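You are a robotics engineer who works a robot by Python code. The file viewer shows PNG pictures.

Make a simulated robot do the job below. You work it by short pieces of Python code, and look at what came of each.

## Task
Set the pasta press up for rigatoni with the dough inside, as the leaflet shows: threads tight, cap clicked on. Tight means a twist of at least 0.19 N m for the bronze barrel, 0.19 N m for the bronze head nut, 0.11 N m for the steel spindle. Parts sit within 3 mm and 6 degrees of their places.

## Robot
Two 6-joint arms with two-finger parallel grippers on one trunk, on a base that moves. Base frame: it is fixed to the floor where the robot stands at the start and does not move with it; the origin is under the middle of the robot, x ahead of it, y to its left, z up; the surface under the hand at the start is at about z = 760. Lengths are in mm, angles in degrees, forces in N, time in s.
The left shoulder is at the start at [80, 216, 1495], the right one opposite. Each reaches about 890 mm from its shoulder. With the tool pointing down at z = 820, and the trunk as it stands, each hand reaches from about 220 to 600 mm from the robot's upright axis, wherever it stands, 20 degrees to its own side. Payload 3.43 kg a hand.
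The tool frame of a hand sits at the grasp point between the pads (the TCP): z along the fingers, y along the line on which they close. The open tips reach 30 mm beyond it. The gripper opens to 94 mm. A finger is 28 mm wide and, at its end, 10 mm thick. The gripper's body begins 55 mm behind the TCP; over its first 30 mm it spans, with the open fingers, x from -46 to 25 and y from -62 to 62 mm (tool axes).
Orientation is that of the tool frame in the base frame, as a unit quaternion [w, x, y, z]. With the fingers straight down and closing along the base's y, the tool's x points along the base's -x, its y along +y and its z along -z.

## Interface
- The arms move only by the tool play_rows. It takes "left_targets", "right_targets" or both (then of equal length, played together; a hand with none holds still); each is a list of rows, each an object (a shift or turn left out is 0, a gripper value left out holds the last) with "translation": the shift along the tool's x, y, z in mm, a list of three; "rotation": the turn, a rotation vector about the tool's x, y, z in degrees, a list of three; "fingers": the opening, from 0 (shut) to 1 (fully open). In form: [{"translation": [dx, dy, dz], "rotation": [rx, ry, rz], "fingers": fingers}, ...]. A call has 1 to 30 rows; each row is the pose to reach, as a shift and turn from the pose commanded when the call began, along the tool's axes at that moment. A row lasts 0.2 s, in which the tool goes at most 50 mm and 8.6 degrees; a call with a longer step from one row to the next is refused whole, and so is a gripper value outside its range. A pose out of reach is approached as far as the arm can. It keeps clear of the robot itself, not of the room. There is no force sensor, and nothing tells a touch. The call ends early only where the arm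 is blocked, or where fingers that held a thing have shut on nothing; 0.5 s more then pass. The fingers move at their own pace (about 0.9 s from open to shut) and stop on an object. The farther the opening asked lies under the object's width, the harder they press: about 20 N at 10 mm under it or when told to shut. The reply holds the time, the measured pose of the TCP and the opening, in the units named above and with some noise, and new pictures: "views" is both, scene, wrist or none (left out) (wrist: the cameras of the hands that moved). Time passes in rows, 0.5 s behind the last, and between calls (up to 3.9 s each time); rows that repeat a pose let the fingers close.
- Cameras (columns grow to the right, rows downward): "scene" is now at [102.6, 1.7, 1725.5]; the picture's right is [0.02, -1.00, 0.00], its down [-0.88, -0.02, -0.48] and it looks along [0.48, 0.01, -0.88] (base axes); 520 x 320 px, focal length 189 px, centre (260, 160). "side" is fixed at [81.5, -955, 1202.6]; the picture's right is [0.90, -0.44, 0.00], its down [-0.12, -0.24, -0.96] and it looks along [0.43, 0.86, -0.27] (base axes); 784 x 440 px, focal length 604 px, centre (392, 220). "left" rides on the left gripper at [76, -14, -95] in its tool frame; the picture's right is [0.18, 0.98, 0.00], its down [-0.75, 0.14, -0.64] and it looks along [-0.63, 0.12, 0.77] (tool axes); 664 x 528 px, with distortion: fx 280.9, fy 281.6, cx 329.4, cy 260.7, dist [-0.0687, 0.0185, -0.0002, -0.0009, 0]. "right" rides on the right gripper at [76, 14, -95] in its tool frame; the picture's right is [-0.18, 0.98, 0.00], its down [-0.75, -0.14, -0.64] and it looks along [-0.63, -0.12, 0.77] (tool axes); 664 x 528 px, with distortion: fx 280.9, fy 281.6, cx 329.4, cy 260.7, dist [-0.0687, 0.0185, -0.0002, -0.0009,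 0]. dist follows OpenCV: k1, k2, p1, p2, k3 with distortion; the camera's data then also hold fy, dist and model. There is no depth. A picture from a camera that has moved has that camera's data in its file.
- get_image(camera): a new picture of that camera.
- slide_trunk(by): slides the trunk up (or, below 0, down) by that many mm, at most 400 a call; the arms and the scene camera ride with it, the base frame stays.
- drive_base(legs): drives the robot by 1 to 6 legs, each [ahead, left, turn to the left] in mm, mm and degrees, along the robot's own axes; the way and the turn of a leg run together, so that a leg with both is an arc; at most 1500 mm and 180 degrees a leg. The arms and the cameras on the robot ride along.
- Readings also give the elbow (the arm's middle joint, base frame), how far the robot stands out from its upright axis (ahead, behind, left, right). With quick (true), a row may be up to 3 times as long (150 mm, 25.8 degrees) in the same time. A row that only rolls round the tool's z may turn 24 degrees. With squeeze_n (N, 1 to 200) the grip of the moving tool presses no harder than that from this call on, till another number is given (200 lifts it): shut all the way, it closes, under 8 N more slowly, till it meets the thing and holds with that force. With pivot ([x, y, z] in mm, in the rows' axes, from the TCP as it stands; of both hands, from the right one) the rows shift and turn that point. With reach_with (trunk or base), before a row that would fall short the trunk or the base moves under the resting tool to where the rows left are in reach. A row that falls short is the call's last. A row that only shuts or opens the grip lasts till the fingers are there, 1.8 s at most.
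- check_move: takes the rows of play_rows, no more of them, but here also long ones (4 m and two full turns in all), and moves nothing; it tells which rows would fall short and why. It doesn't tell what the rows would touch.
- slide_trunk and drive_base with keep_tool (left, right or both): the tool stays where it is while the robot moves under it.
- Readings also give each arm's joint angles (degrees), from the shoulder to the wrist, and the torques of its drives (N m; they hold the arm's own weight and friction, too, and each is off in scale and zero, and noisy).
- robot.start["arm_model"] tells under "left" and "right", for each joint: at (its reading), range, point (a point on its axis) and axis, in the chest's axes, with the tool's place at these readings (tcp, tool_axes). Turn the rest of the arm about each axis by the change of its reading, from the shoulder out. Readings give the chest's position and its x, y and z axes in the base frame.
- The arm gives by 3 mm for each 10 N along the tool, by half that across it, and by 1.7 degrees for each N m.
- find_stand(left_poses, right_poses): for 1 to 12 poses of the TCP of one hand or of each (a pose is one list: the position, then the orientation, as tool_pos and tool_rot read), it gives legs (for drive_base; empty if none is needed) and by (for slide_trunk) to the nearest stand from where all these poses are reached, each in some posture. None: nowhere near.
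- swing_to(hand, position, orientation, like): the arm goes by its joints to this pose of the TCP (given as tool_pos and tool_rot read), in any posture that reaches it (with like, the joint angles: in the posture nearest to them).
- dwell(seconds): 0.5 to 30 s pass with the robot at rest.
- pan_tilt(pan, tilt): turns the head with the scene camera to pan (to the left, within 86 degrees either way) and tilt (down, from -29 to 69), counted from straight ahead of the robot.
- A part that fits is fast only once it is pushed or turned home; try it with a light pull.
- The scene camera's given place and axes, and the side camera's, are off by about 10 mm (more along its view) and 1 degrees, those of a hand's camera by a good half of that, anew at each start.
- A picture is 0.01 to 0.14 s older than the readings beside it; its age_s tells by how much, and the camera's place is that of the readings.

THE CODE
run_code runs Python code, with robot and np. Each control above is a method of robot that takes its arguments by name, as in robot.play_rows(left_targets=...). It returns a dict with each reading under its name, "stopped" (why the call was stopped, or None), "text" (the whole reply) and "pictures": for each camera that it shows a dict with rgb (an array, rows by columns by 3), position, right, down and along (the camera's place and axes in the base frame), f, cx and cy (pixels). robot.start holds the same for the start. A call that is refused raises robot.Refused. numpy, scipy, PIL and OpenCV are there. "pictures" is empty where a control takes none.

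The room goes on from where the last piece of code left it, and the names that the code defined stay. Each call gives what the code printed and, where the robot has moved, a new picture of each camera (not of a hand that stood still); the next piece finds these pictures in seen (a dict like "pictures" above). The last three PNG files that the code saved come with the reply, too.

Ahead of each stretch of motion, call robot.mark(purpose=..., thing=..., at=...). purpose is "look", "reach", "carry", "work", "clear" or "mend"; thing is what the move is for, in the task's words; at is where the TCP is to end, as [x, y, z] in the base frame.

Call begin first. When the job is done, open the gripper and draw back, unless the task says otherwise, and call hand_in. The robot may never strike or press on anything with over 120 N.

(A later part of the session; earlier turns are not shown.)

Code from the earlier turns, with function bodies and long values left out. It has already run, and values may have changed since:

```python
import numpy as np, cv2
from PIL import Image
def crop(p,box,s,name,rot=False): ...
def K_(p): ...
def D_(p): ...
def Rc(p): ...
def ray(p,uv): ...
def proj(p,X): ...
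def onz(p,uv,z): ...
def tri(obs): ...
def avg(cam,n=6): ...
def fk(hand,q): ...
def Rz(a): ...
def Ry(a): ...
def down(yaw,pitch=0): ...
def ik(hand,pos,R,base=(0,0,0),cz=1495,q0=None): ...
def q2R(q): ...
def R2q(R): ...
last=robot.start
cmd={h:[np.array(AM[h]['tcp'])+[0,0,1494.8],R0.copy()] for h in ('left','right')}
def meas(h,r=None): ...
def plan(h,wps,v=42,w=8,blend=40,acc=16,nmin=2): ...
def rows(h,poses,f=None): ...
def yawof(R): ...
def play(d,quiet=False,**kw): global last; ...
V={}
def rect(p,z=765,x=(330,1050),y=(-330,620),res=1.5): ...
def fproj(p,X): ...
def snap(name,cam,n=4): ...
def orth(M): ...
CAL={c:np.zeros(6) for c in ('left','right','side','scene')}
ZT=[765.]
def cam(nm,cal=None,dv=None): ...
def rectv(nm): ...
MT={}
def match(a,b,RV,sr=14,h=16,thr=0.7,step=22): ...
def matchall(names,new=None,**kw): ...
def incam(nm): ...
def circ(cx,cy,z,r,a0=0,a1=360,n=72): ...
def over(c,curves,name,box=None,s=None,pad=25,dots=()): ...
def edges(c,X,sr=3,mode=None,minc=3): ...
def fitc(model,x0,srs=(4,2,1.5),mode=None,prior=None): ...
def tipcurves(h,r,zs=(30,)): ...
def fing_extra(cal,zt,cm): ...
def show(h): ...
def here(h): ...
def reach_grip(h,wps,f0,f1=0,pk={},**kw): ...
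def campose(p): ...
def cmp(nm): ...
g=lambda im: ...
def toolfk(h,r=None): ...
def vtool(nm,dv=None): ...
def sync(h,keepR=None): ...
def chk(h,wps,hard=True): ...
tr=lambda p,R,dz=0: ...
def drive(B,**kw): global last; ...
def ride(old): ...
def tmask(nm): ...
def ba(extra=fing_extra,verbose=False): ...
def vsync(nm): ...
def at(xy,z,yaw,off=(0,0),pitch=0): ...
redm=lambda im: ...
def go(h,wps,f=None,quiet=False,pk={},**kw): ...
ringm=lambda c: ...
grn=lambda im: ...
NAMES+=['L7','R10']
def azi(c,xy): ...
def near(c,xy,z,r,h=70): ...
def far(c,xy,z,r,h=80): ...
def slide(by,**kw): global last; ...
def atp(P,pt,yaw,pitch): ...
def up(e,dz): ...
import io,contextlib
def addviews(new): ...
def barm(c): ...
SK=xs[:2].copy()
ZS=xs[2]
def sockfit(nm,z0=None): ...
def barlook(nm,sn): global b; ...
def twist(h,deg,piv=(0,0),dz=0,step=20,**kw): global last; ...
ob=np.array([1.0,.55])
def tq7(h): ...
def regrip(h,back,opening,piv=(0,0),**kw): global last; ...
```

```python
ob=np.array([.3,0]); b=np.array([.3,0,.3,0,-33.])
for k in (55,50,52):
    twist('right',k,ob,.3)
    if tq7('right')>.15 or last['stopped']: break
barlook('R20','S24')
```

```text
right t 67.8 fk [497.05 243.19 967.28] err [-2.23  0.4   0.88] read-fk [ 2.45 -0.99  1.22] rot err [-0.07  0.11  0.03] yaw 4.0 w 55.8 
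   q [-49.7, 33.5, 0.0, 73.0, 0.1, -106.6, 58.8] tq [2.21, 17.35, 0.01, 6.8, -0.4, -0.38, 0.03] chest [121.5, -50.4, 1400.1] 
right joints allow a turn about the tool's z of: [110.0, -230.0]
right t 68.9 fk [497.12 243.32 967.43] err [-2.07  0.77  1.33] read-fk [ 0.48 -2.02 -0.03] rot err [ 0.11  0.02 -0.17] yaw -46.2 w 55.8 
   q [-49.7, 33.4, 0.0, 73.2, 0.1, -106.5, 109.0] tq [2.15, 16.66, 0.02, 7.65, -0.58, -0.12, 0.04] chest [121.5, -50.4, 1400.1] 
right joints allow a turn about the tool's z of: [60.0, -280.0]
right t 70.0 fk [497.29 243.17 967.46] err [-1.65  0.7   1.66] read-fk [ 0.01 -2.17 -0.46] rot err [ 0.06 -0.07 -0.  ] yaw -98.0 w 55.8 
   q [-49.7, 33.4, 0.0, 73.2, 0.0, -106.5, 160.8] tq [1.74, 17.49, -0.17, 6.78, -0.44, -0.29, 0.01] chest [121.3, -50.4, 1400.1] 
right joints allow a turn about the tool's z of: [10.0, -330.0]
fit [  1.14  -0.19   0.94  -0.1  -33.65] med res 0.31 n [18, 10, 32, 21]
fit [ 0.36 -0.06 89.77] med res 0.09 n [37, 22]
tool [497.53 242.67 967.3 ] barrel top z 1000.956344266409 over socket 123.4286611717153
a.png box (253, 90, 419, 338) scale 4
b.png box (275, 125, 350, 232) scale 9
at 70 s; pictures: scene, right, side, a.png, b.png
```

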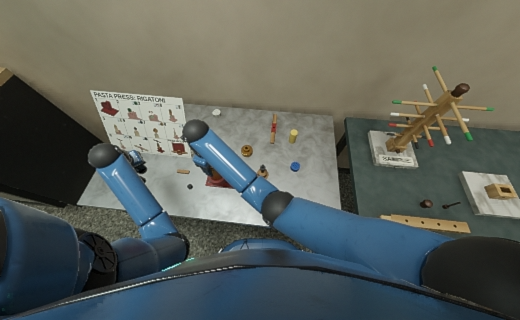

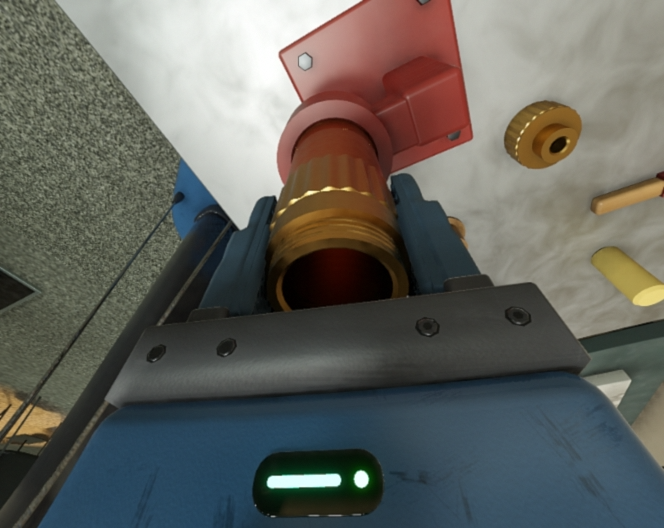

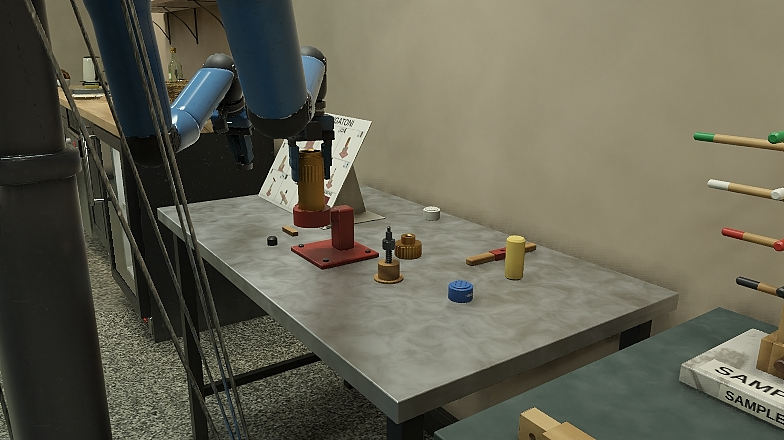

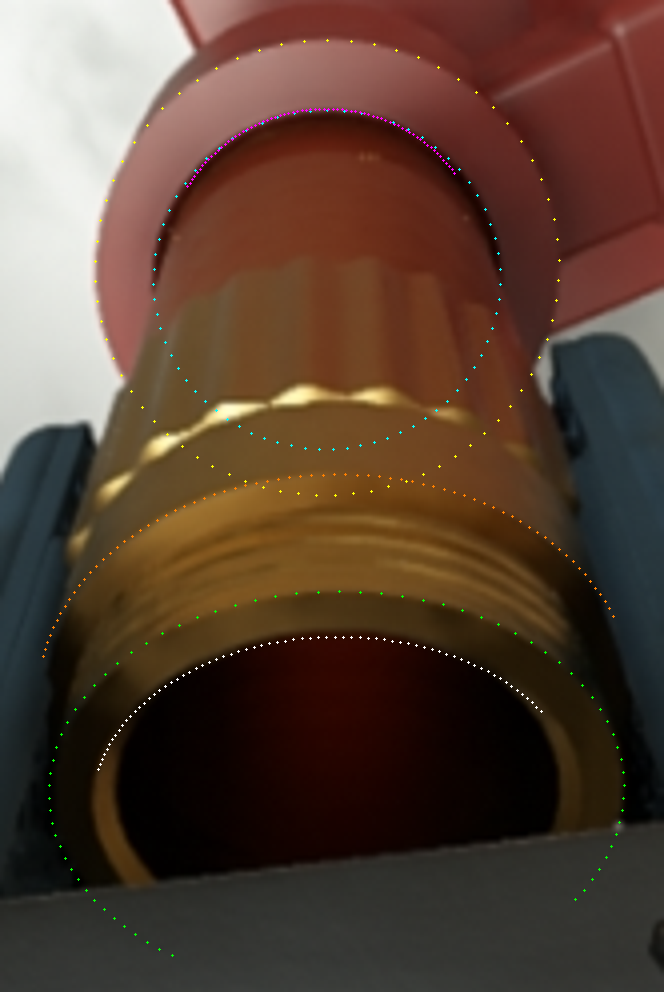

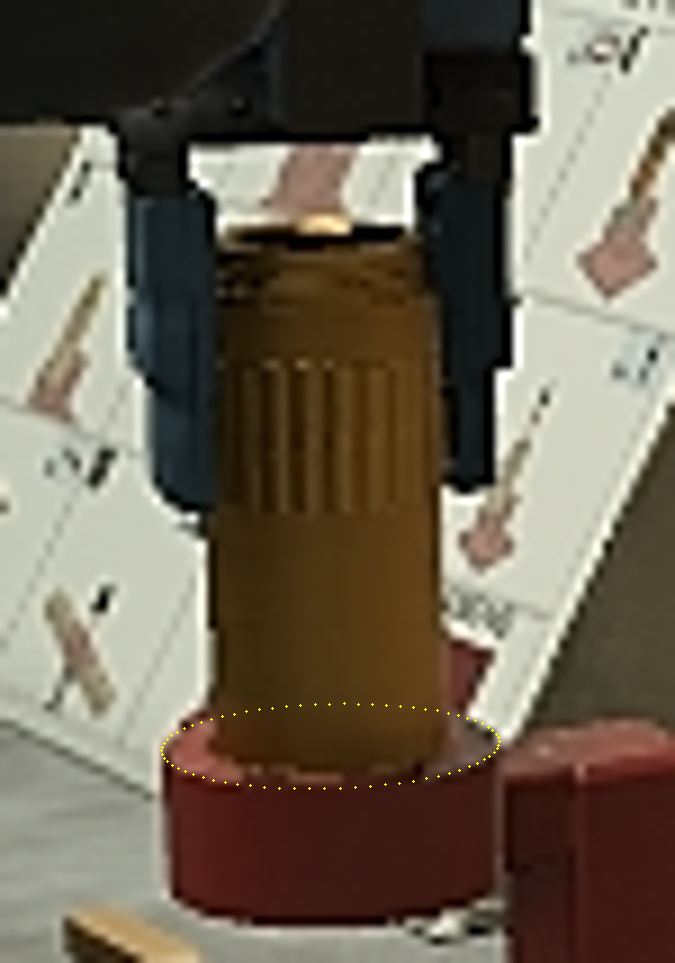

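```python
cmd['right'][0]=cmd['right'][0].copy()
def regrip(h,back,opening,piv=(0,0),shift=(0,0,0),**kw):
    global last
    p,R=cmd[h]; sh=R.T@np.array(shift,float)
    n=int(np.ceil(back/23)); w=np.ones(n+1); w[0]=w[-1]=.5; fr=np.cumsum(w)/w.sum()
    rw=[{'fingers':opening/94}]+[{'rotation':[0,0,float(-back*k)],'translation':(sh*k).tolist()} for k in fr]+[{'rotation':[0,0,float(-back)],'translation':sh.tolist(),'fingers':0}]
    pv=np.array([piv[0],piv[1],0.])
    if np.any(pv): kw['pivot']=pv.tolist()
    last=robot.play_rows(**{h+'_targets':rw},**kw)
    R2=R@Rz(-back); cmd[h]=[p+shift+R@pv-R2@pv,R2]; show(h)
    if last['stopped']: print(last['text']); raise RuntimeError('stopped')
regrip('right',250,70,ob,(-1,0,0))
snap('R21','right')
for k in (60,45,45,45,45):
    twist('right',k,ob,.3)
    if tq7('right')>.15 or last['stopped']: break
barlook('R22','S25')
```

```text
right t 74.6 fk [495.82 243.51 966.71] err [-1.9   0.6   0.91] read-fk [ 1.28 -0.81  0.79] rot err [-0.12  0.05  0.1 ] yaw 152.1 w 56.2 
   q [-49.9, 33.4, 0.0, 73.1, 0.0, -106.6, -89.1] tq [1.04, 16.71, 0.0, 6.98, -0.1, -0.58, -0.03] chest [122.0, -50.3, 1400.1] 
right t 75.8 fk [497.05 243.76 965.52] err [-0.92  0.69  0.02] read-fk [ 0.25 -1.16  1.98] rot err [-0.03  0.01  0.49] yaw 92.5 w 56.2 
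   q [-49.8, 33.5, 0.0, 72.9, 0.0, -106.4, -29.6] tq [0.96, 17.03, 0.03, 6.34, -0.02, -0.67, 0.04] chest [122.0, -50.4, 1399.1] 
right joints allow a turn about the tool's z of: [200.0, -140.0]
right t 76.9 fk [497.18 243.38 964.99] err [-1.01  0.4  -0.21] read-fk [ 0.62 -1.18  2.11] rot err [-0.03  0.03  0.29] yaw 47.3 w 56.2 
   q [-49.8, 33.4, 0.0, 73.0, 0.0, -106.4, 15.6] tq [0.21, 16.75, -0.03, 6.27, 0.3, -0.91, 0.07] chest [122.5, -50.3, 1399.1] 
right joints allow a turn about the tool's z of: [150.0, -180.0]
right t 78.1 fk [498.65 242.96 965.52] err [0.36 0.18 0.62] read-fk [ 0.05 -1.56  0.28] rot err [-0.    0.02  0.59] yaw 2.6 w 55.8 
   q [-49.7, 33.5, 0.0, 72.8, 0.0, -106.3, 60.2] tq [0.2, 17.19, -0.02, 6.72, 0.3, -0.24, 0.24] chest [122.8, -51.0, 1399.6] 
right joints allow a turn about the tool's z of: [110.0, -230.0]
fit [  1.24   0.46   1.16   0.57 -32.83] med res 0.23 n [16, 11, 38, 23]
fit [ 0.96  0.5  88.61] med res 0.10 n [35, 22]
tool [498.54 242.39 965.95] barrel top z 998.7804527119897 over socket 121.43811807623757
a.png box (255, 89, 420, 336) scale 4
b.png box (275, 125, 350, 232) scale 9
at 78 s; pictures: scene, right, side, a.png, b.png
```

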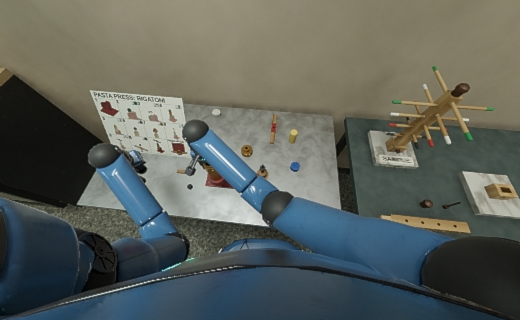

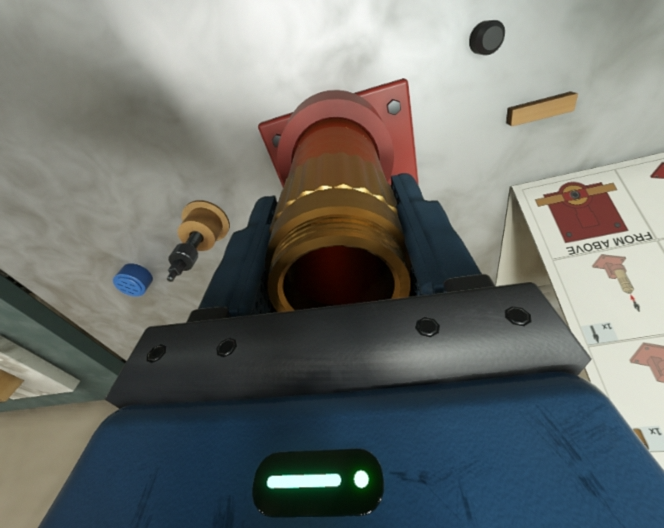

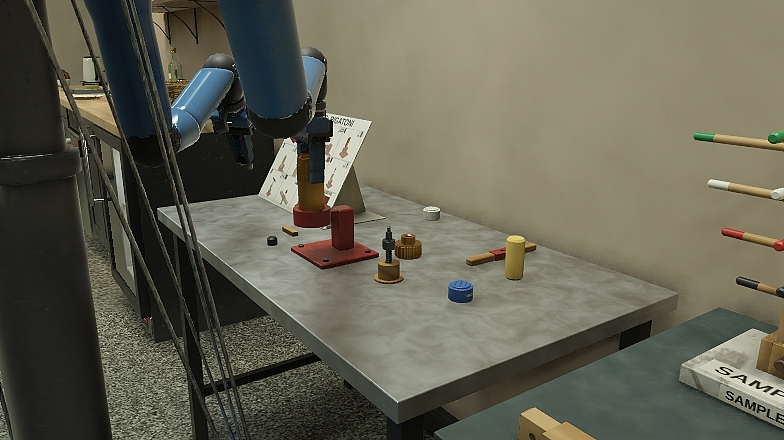

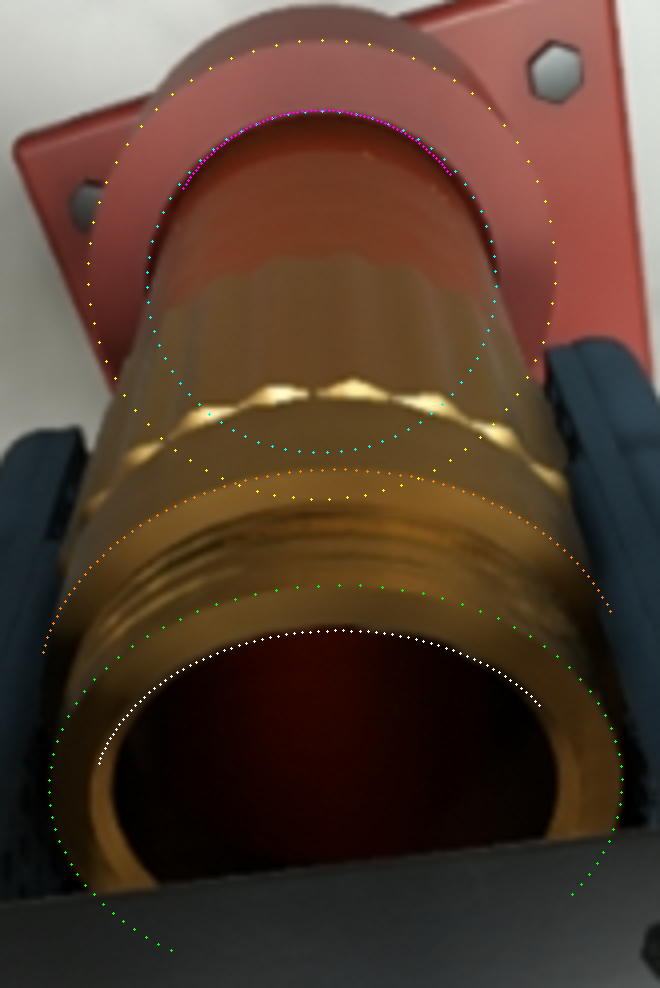

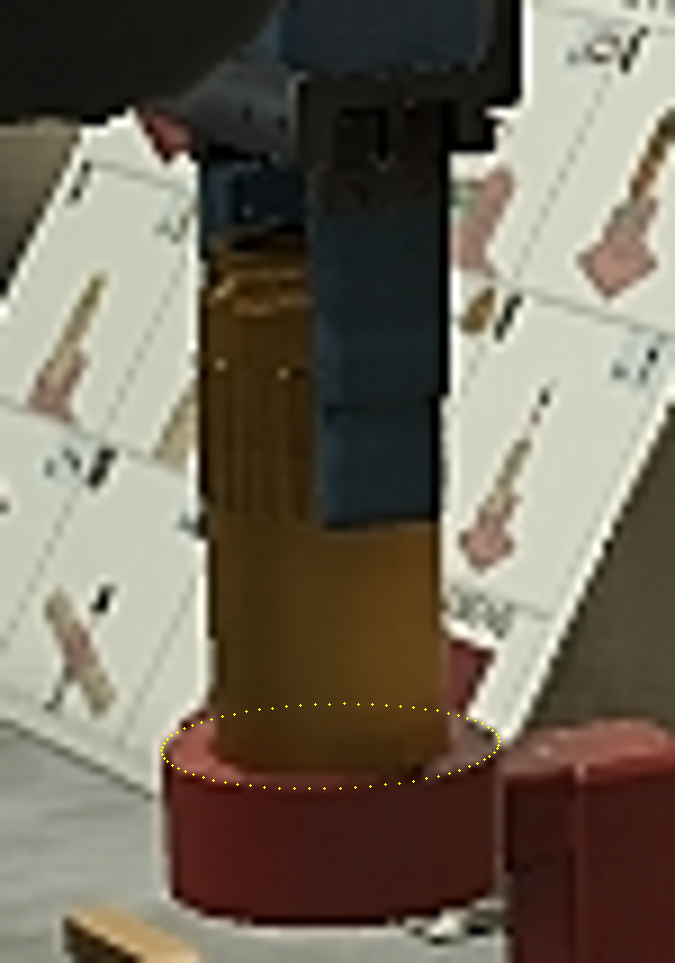

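```python
ob=np.array([.9,.4])
twist('right',12,ob,0,step=6)
snap('R23','right')
Image.fromarray(np.vstack([cv2.resize(V[n]['rgb'][140:260,260:420],None,fx=4,fy=4,interpolation=cv2.INTER_CUBIC) for n in ('R21','R22','R23')])).save('a.png')
```

```text
right t 79.0 fk [498.5  243.01 965.63] err [0.32 0.41 0.73] read-fk [ 0.1  -1.81  0.07] rot err [ 0.08 -0.02  0.8 ] yaw -9.2 w 55.8 
   q [-49.7, 33.4, 0.0, 73.0, 0.0, -106.3, 72.0] tq [-0.03, 17.97, -0.1, 8.0, 0.24, -0.25, 0.33] chest [122.8, -50.8, 1399.6] 
right joints allow a turn about the tool's z of: [100.0, -240.0]
at 79 s; pictures: scene, right, side, a.png
```

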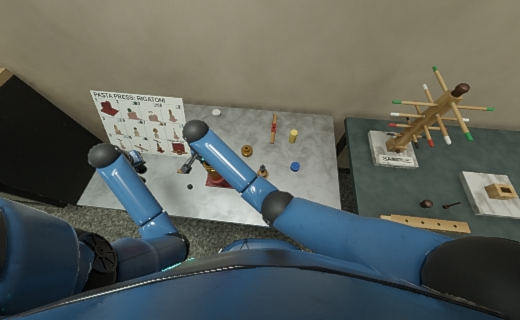

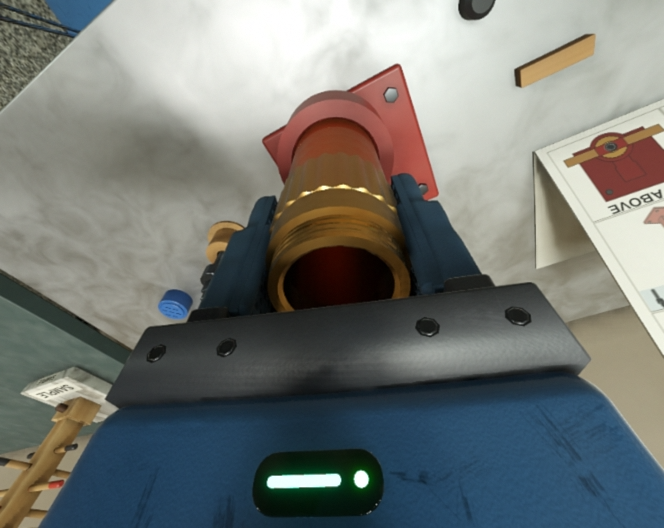

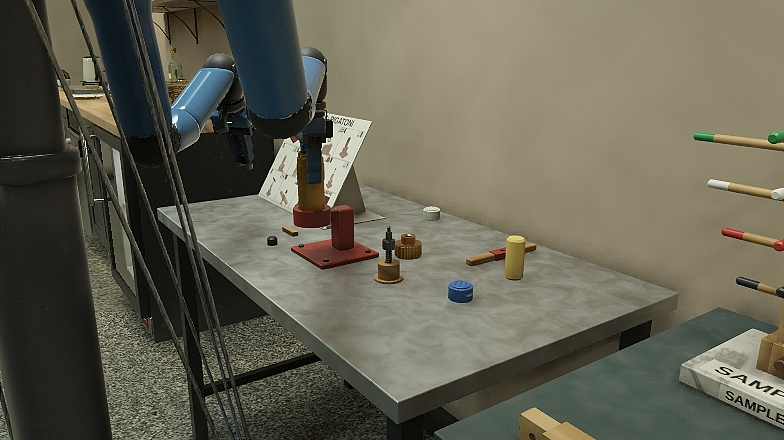

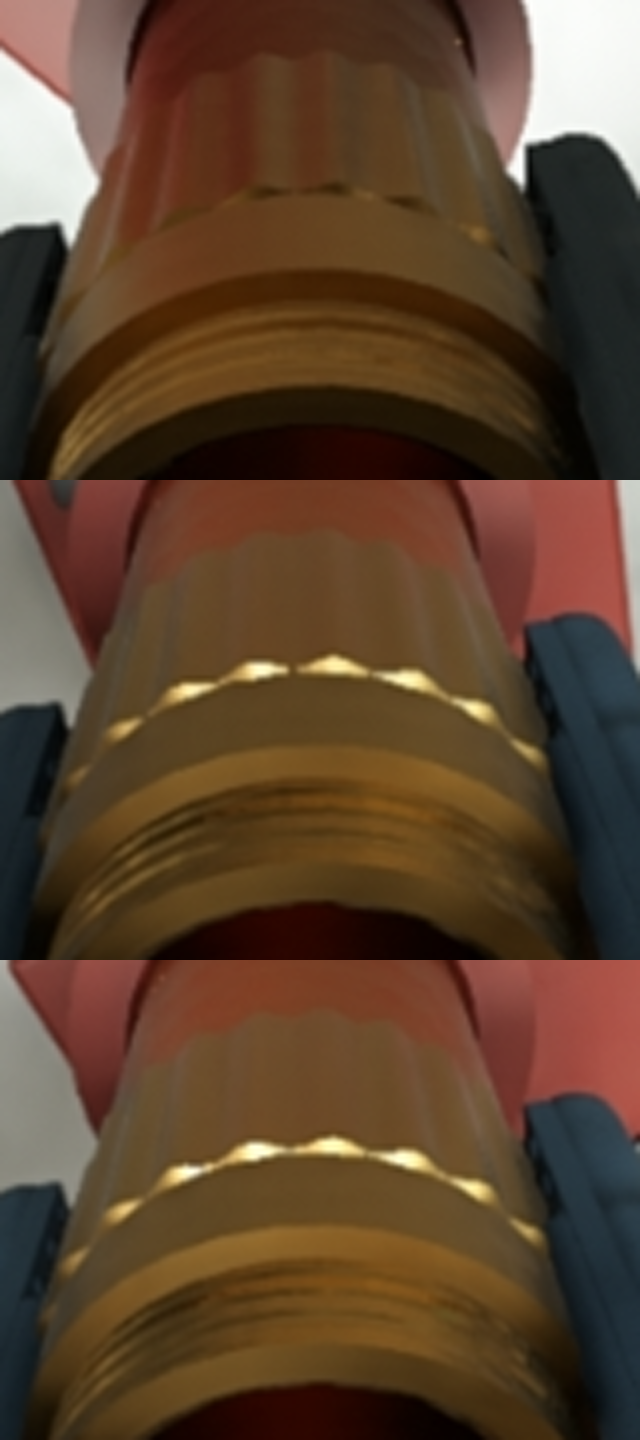

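```python
twist('right',8,ob,0,step=6)
barlook('R24','S26')
addviews(['R16','R17','R22'])
r11=cam('R11'); r10=cam('R10'); s5=cam('S21'); l0=cam('L0')
yel=lambda im:(im[...,0]+im[...,1])/2-im[...,2]
xo=fitc(lambda x:sum([[near(c,x,ZT[0]+2,x[3],70),far(c,x,x[2],x[4],60)] for c in (r11,r10,l0,s5)],[])+[near(r11,x,x[2],x[4],100)],[823,-42,846,18,15.5],srs=(3,2,1))
cv=[circ(*xo[:2],ZT[0]+2,xo[3]),circ(*xo[:3],xo[4]),circ(*xo[:2],xo[2]-2.5,xo[3])]
over(r11,cv,'a.png',pad=10); over(s5,cv,'b.png',pad=10)
```

```text
right t 80.0 fk [498.99 242.51 965.29] err [0.89 0.02 0.39] read-fk [ 0.21 -1.61  0.31] rot err [-0.01  0.06  1.79] yaw -16.2 w 56.8 
   q [-49.7, 33.3, 0.0, 73.1, 0.0, -106.4, 79.0] tq [-0.88, 18.81, -0.02, 7.33, 0.82, 0.01, 1.01] chest [123.9, -50.5, 1399.9] 
right joints allow a turn about the tool's z of: [90.0, -250.0]
fit [  1.85   0.43   1.75   0.56 -32.74] med res 0.16 n [16, 9, 42, 25]
fit [ 1.55  0.53 88.5 ] med res 0.09 n [32, 22]
tool [499.08 241.69 965.4 ] barrel top z 998.1456278597922 over socket 121.24811885272733
a.png box (255, 88, 420, 335) scale 4
b.png box (275, 125, 350, 232) scale 9
{'R16': 285, 'R17': 230, 'R22': 216}
left [ 4.45 -6.2   0.9   0.49 -0.24  0.02] +- [0.37 0.37 0.75 0.04 0.05 0.04]
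right [-3.01 -3.7  -4.73 -0.38 -0.12 -0.47] +- [0.27 0.21 0.7  0.03 0.04 0.04]
zt 761.3026139190993 0.7136903960106884
R16 [-0.38  0.37 -0.13 -0.   -0.03  0.48]
R17 [-0.37 -0.11 -0.35 -0.07  0.09  0.9 ]
R22 [ 0.1  -0.49 -0.06 -0.04  0.05 -0.18]
fit [822.46 -41.72 846.16  17.69  15.09] med res 0.19 n [21, 24, 24, 24, 28, 24, 28, 24, 37]
a.png box (48, 209, 177, 333) scale 7
b.png box (494, 225, 535, 290) scale 15
at 80 s; pictures: scene, right, side, a.png, b.png
```

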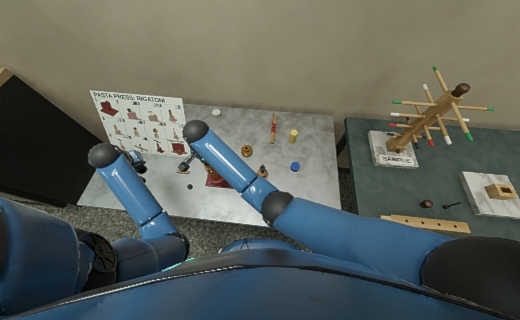

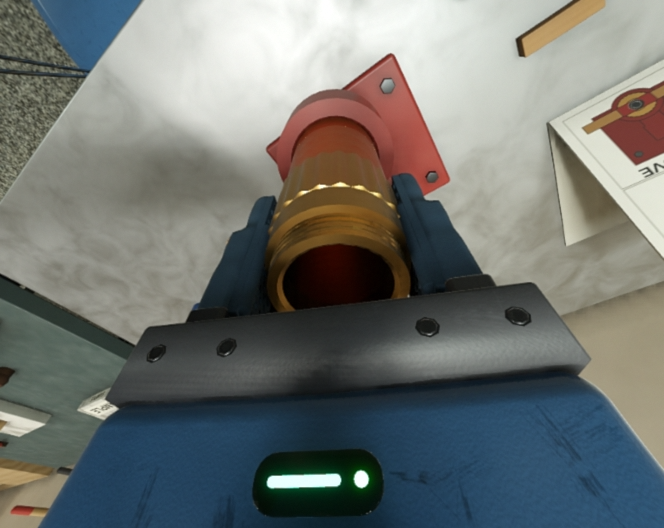

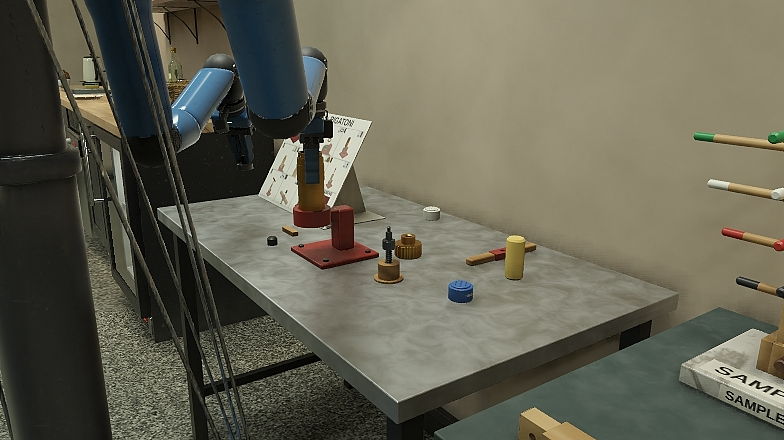

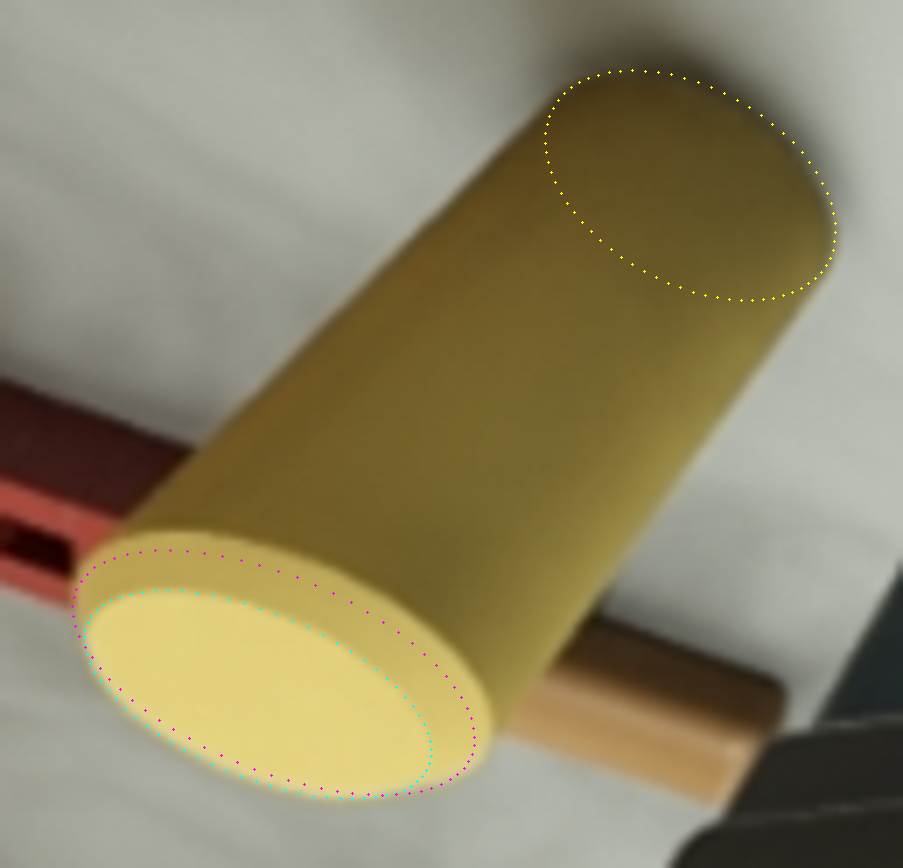

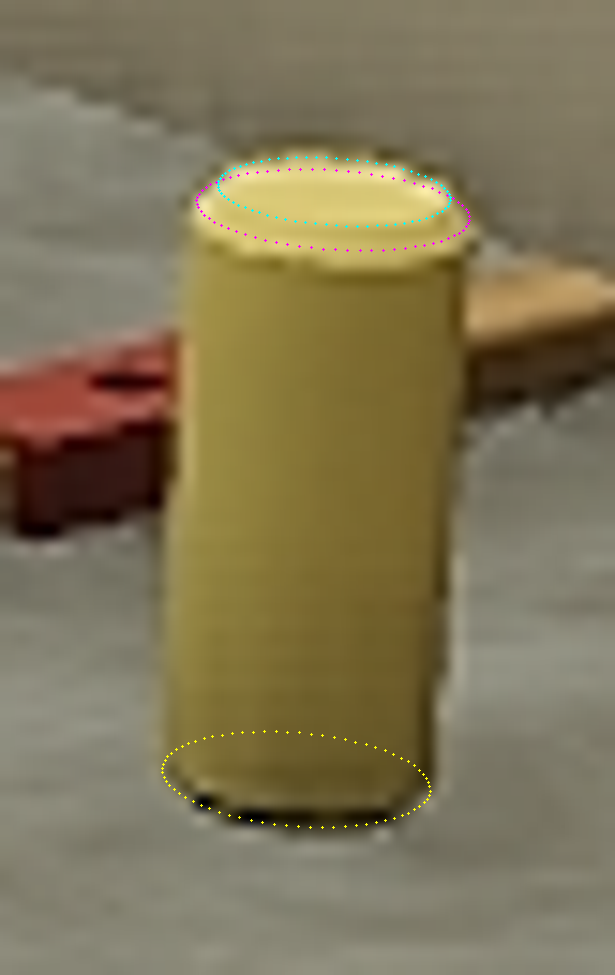

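```python
for k in list(MT):
    if any(n in k for n in ('R16','R17','R22')): MT.pop(k)
for n in ('R16','R17','R22'): NAMES.remove(n)
with contextlib.redirect_stdout(io.StringIO()): ba()
print(CAL['right'],ZT)
ZB=ZS+121.3
BS=(122.8,-51,13.2)
gd=atp((*xo[:2],837),(2,0,21),20,20)
hd=atp((*SK,837-ZT[0]+ZB+12),(2,0,21),63,20)
print(ik('right',*gd,base=BS,cz=1400),ik('right',*hd,base=BS,cz=1400))
e=here('right')
wr=[up(e,45),(e[0]+[0,0,85],down(-5,6)),((640,140,1060),down(10,14)),up(gd,130),up(gd,40)]
for w in wr: print(ik('right',*w,base=BS,cz=1400)[:2])
chk('right',wr,False)
```

```text
[-2.98 -3.34 -5.07 -0.36 -0.24 -0.36] [np.float64(761.3880016138188)]
(np.True_, array([ -6.,  31.,   0.,  55.,   0., -66.,  -1.]), np.float64(0.0), array([ 455., -171., 1108.])) (np.True_, array([ -50.,   30.,    0.,  104.,    0., -114.,   -0.]), np.float64(0.0), array([ 347.,  -52., 1106.]))
(np.True_, array([ -50.,   35.,    0.,   78.,    0., -113.,   81.]))
(np.False_, array([ -52.,   36.,    0.,   84.,   -6., -117.,   67.]))
(np.True_, array([ -34.,   32.,    0.,   92.,   -9., -113.,   33.]))
(np.True_, array([ -6.,  31.,   0.,  78.,   0., -89.,  -1.]))
(np.True_, array([ -6.,  30.,   0.,  64.,   0., -74.,  -1.]))
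right hand would fall short: row 2, 3 (row 2: joint 5 at its end (1 is at the shoulder); short by 21.0 mm and 7.0 degrees; another posture of the arm reaches the last pose; with reach_with the robot looks for a place from which the rows are in reach)
at 80 s; pictures: scene, side
```

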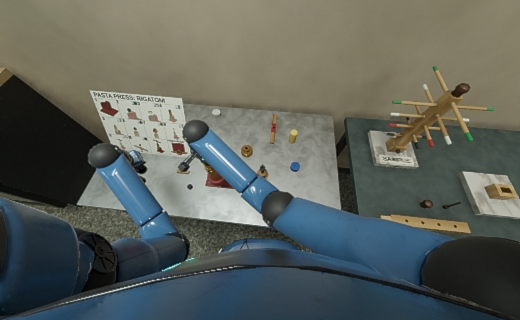

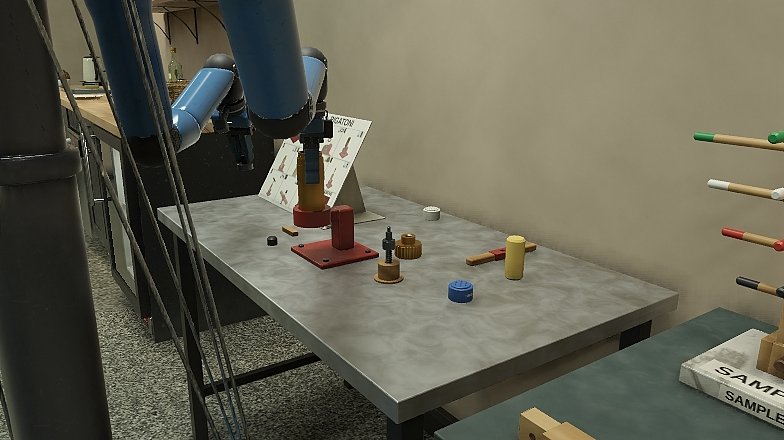

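```python
PD=24
gd=atp((*xo[:2],837),(2,0,21),20,PD)
dirv=Rz(-18)@[1,0,0]
wr=[(e[0]+[0,0,30],e[1]),(e[0]+[0,0,45]+70*dirv,e[1]),((720,90,990),down(8,14)),up(gd,110),up(gd,45)]
ps=plan('right',wr,blend=30,acc=12); chk('right',ps)
robot.mark(purpose='clear',thing='bronze barrel',at=wr[1][0].round().tolist())
play({'right':([e],76)},quiet=True)
robot.mark(purpose='reach',thing='dough',at=gd[0].round().tolist())
play({'right':(ps,[76]*7+[56]*(len(ps)-7))})
snap('R25','right'); snap('S27','side')
addviews(['R25']); r25=cam('R25')
xo2=fitc(lambda x:[far(r25,x,x[2],15.1,180),near(r25,x,x[2]-3.5,x[3],100)],[*xo[:3],18.5],srs=(4,2,1),prior=lambda x:(x[2]-846.2)*3)
over(r25,[circ(*xo2[:3],15.1),circ(*xo2[:2],xo2[2]-3.5,xo2[3]),circ(*xo2[:2],ZT[0]+3.5,xo2[3])],'a.png')
```

```text
right t 85.2 fk [815.42 -43.83 899.82] err [-0.73  0.19 -2.18] read-fk [ 0.38 -0.57  1.78] rot err [ 0.04  0.12 -0.03] yaw 20.0 w 55.5 
   q [-6.1, 27.1, 0.0, 68.6, 0.4, -71.8, -0.8] tq [1.17, 17.59, 0.04, 8.3, -0.09, 0.4, 0.0] chest [122.2, -51.0, 1399.1] 
{'R25': 170}
left [ 4.55 -6.26  1.2   0.47 -0.22  0.  ] +- [0.39 0.39 0.72 0.04 0.05 0.04]
right [-3.13 -3.35 -4.8  -0.35 -0.23 -0.35] +- [0.29 0.22 0.66 0.03 0.04 0.04]
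zt 761.01822008236 0.6894896277558668
R25 [0.03 0.23 0.78 0.05 0.01 0.08]
fit [823.78 -41.82 844.45  18.93] med res 0.13 n [54, 35]
a.png box (270, 24, 388, 204) scale 5
at 85 s; pictures: scene, right, side, a.png
```

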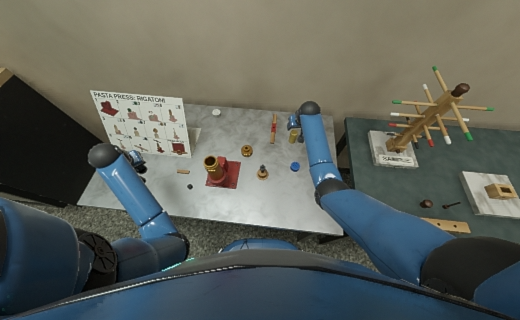

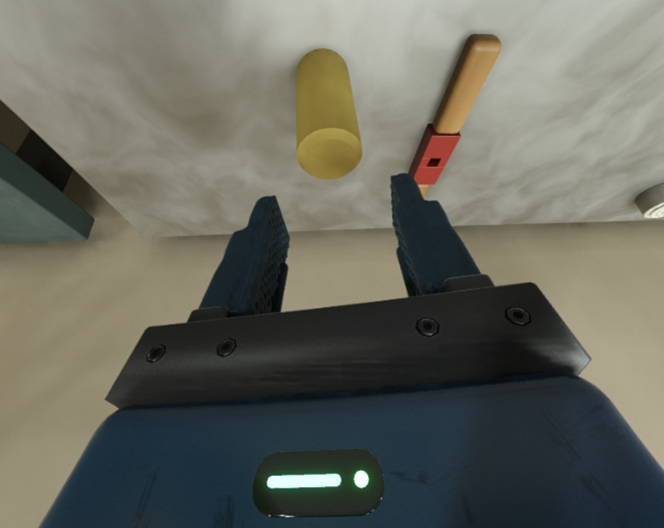

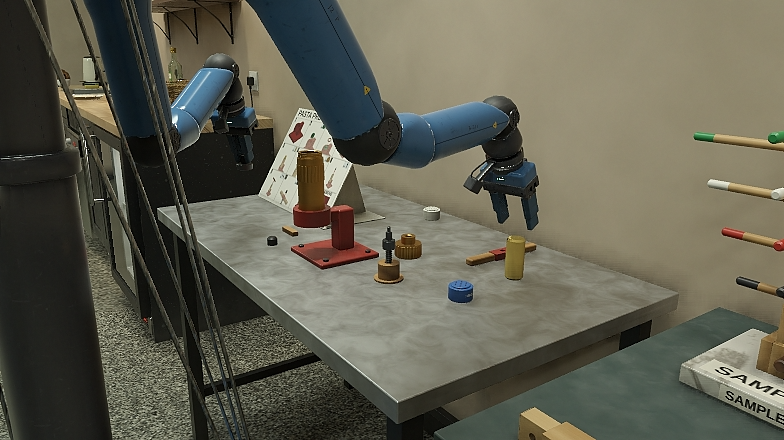

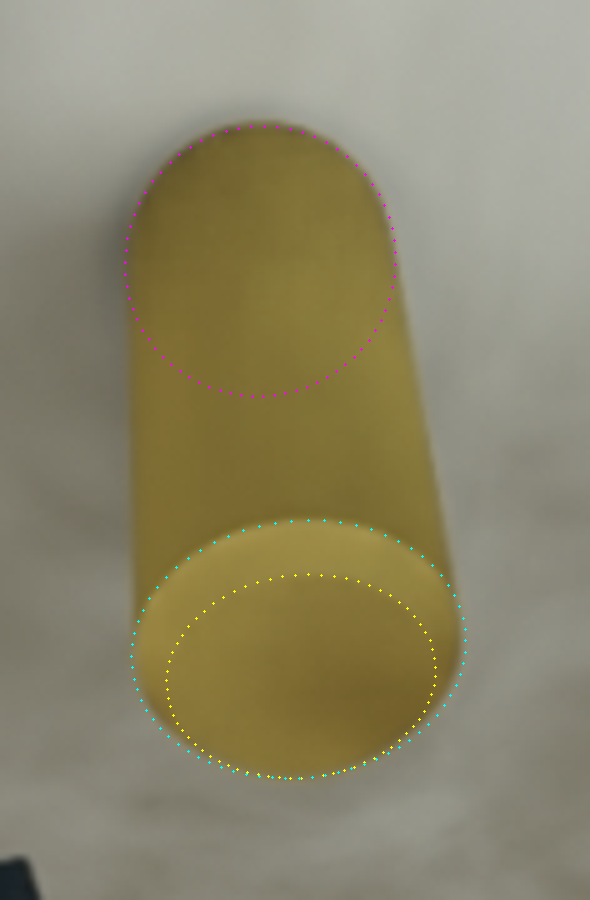

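```python
vsync('R25')
gd=atp((823,-41.8,834.5),(2,0,21),20,PD)
chk('right',[gd])
reach_grip('right',[gd],52,0,pk=dict(v=16,acc=10),squeeze_n=7)
snap('R26','right'); snap('S28','side')
def dough_fit(c,x0,tilt=3):
    # x: top x,y,z, bottom x,y
    return fitc(lambda x:[far(c,x,x[2],15.1,70),near(c,x,x[2]-3.5,18.8,70),near(c,x[3:5],x[2]-80.5,18.8,75)],x0,srs=(3,2,1),prior=lambda x:[(x[2]-x0[2])*4,(x[0]-x[3])*tilt,(x[1]-x[4])*tilt])
r26=cam('R26'); xo3=dough_fit(r26,[823,-41.8,845,823,-41.8],.1)
cv=[circ(*xo3[:3],15.1),circ(*xo3[:2],xo3[2]-3.5,18.8),circ(*xo3[3:5],xo3[2]-80.5,18.8)]
over(r26,cv,'a.png'); over('S28',cv,'b.png')
```

```text
right t 88.3 fk [816.04 -42.92 853.97] err [-0.65  1.18 -0.53] read-fk [ 0.96 -1.78  0.03] rot err [-0.06  0.06  0.01] yaw 20.0 w 36.5 
   q [-6.2, 28.2, 0.0, 58.5, 0.3, -62.8, -0.8] tq [0.77, 16.77, 0.0, 7.69, -0.09, 0.46, 0.0] chest [121.8, -51.0, 1399.1] 
fit [822.47 -41.35 845.08 822.63 -41.51] med res 0.18 n [27, 24, 29]
a.png box (270, 64, 400, 271) scale 4
b.png box (479, 210, 550, 304) scale 10
at 88 s; pictures: scene, right, side, a.png, b.png
```

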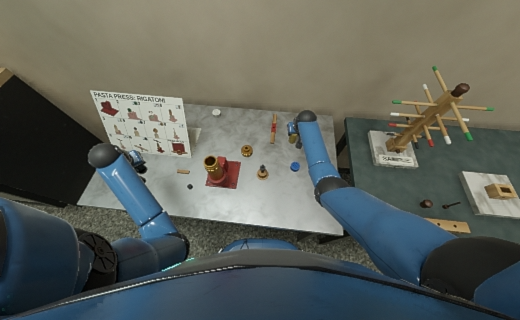

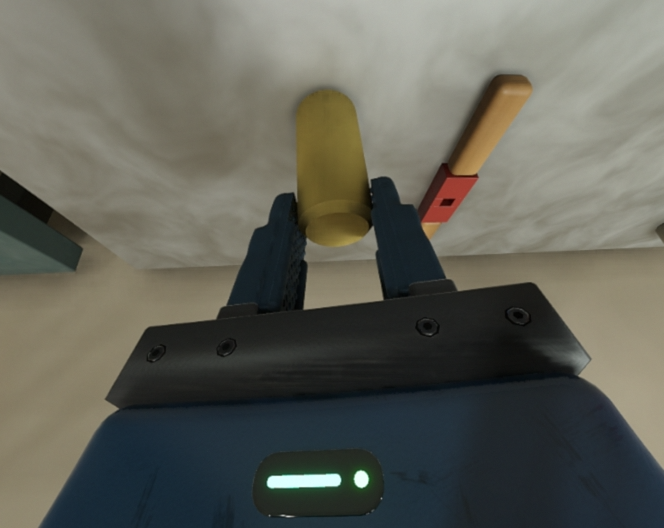

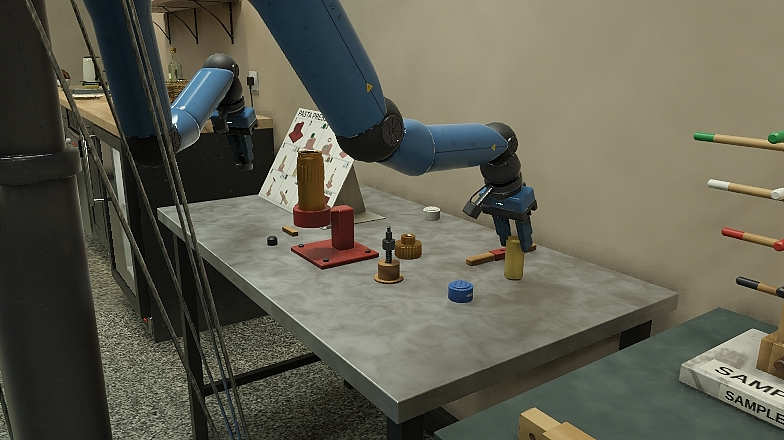

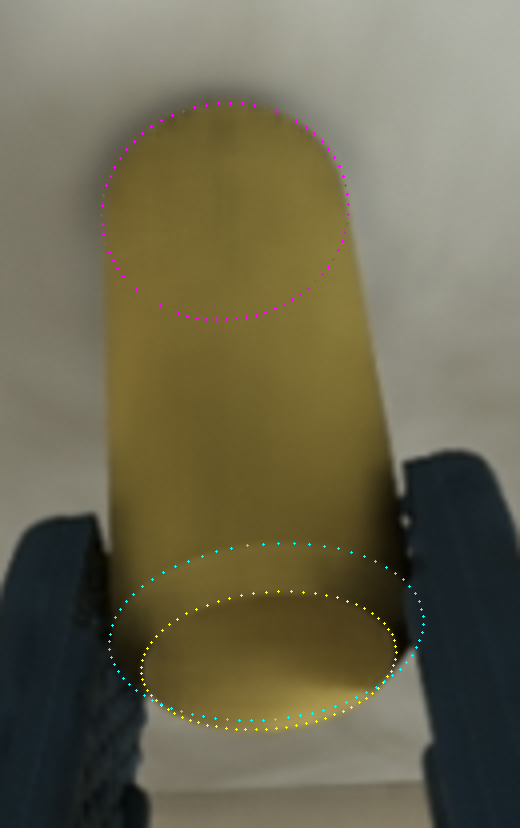

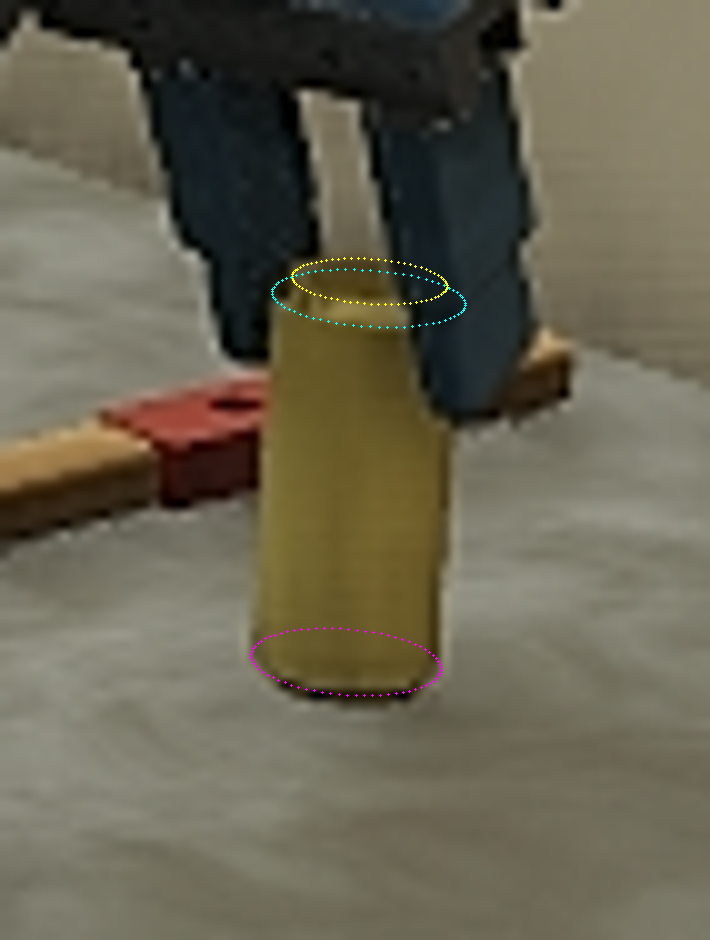

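```python
t,R=vtool('R26'); dbot=R.T@(np.array([822.55,-41.45,ZT[0]])-t); print(dbot)
ZS=876.8; ZB=ZS+121.3
hd=atp((*SK,ZB+10),dbot,63,PD)
robot.mark(purpose='carry',thing='dough',at=(hd[0]-[0,0,72]).round().tolist())
go('right',[up(gd,130),((680,130,1108),down(42,PD)),up(hd,10),hd],pk=dict(blend=60,acc=11,v=40))
snap('R27','right'); snap('S29','side')
r27=cam('R27'); t,R=vtool('R27'); pb=t+R@dbot; print(pb)
xo4=dough_fit(r27,[pb[0],pb[1],pb[2]+84,pb[0],pb[1]],.1)
def mouth(c,x0,wz=1): return fitc(lambda x:[near(c,x,x[2],21.1,75),near(c,x,x[2]-.5,24.9,100),near(c,x,x[2]-12,28,80),near(c,x,x[2]-121.3,39.82,85)],x0,srs=(3,2,1),prior=lambda x:(x[2]-x0[2])*wz)
xm=mouth(r27,[*SK,ZB])
cv=[circ(*xo4[:3],15.1),circ(*xo4[:2],xo4[2]-3.5,18.8),circ(*xo4[3:5],xo4[2]-80.5,18.8),circ(*xm,21.1),circ(*xm,24.9),circ(*xm[:2],xm[2]-121.3,39.82)]
over(r27,cv,'a.png',pad=10); over('S29',cv,'b.png',pad=10)
```

```text
[32.21  0.19 87.95]
right t 92.5 fk [ 493.97  238.16 1100.6 ] err [-0.96  1.65 -0.94] read-fk [-0.47 -1.16  2.1 ] rot err [-0.15 -0.05  0.01] yaw 63.0 w 36.5 
   q [-49.9, 27.8, 0.0, 106.0, -0.1, -109.9, -0.1] tq [1.37, 17.05, -0.05, 7.38, 0.0, 0.5, -0.02] chest [122.3, -50.8, 1399.1] 
[ 496.83  242.58 1008.43]
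fit [ 496.69  242.79 1092.44  496.85  242.54] med res 0.11 n [28, 26, 30]
fit [496.82 241.66 997.84] med res 0.21 n [29, 31, 28, 4]
a.png box (258, -60, 385, 256) scale 3
b.png box (282, 94, 340, 222) scale 7
at 92 s; pictures: scene, right, side, a.png, b.png
```

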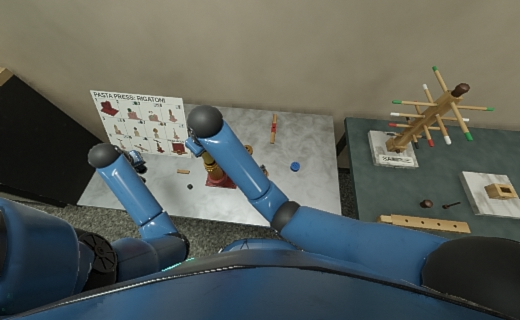

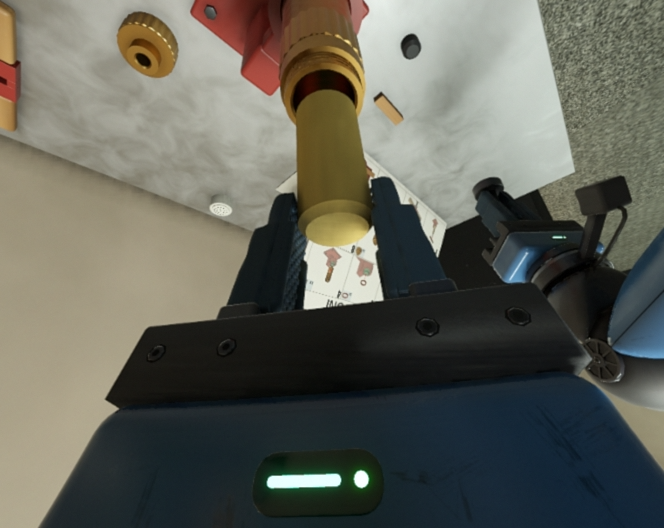

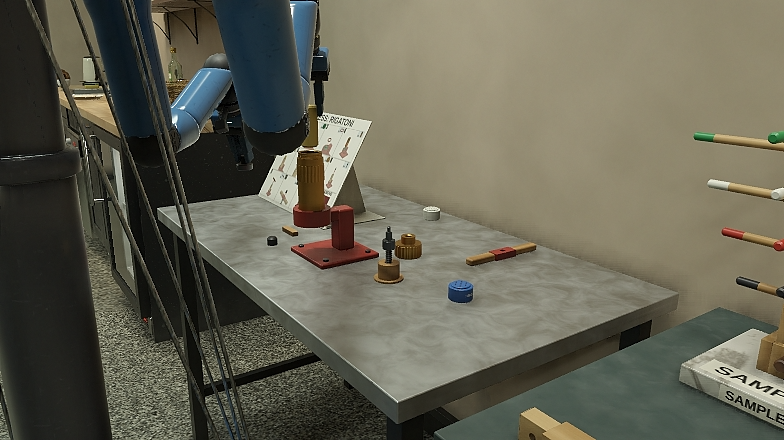

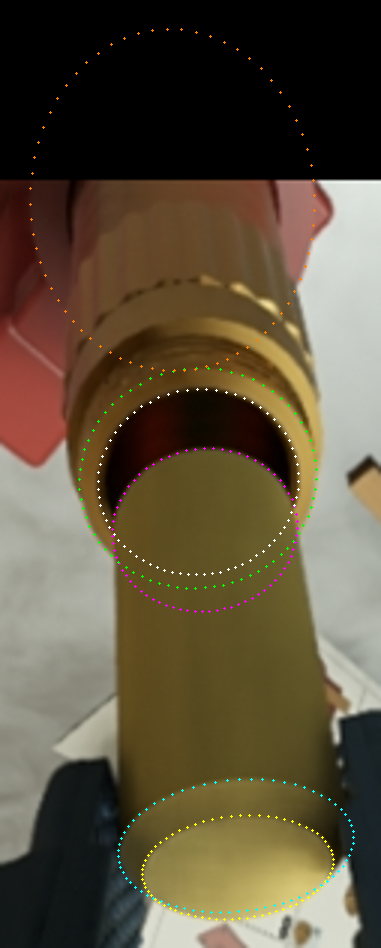

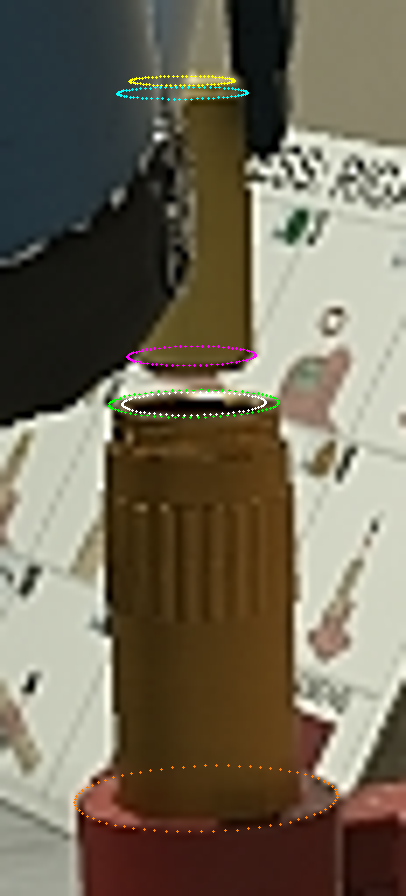

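```python
p0,R0_=here('right'); d=np.r_[xm[:2]-xo4[3:5],0]; dz=(xm[2]+2.5+32.2)-t[2]; print(d,dz)
go('right',[(p0+d+[0,0,-6],R0_),(p0+d+[0,0,dz],R0_)],pk=dict(v=12,acc=4,blend=2))
snap('R28','right'); snap('S30','side')
crop(V['R28'],(230,60,440,290),4,'a.png'); crop(V['S30'],(275,100,350,232),8,'b.png')
```

```text
[-0.03 -0.87  0.  ] -69.34993754235711
right t 94.7 fk [ 495.16  237.49 1031.74] err [ 0.26  1.85 -0.45] read-fk [ 0.74 -1.39  0.36] rot err [-0.05 -0.07 -0.02] yaw 63.0 w 36.5 
   q [-49.7, 22.0, 0.0, 101.2, 0.0, -99.2, -0.2] tq [1.14, 15.37, -0.05, 7.76, -0.1, 0.37, -0.02] chest [122.2, -50.6, 1399.1]
at 95 s; pictures: scene, right, side, a.png, b.png
```

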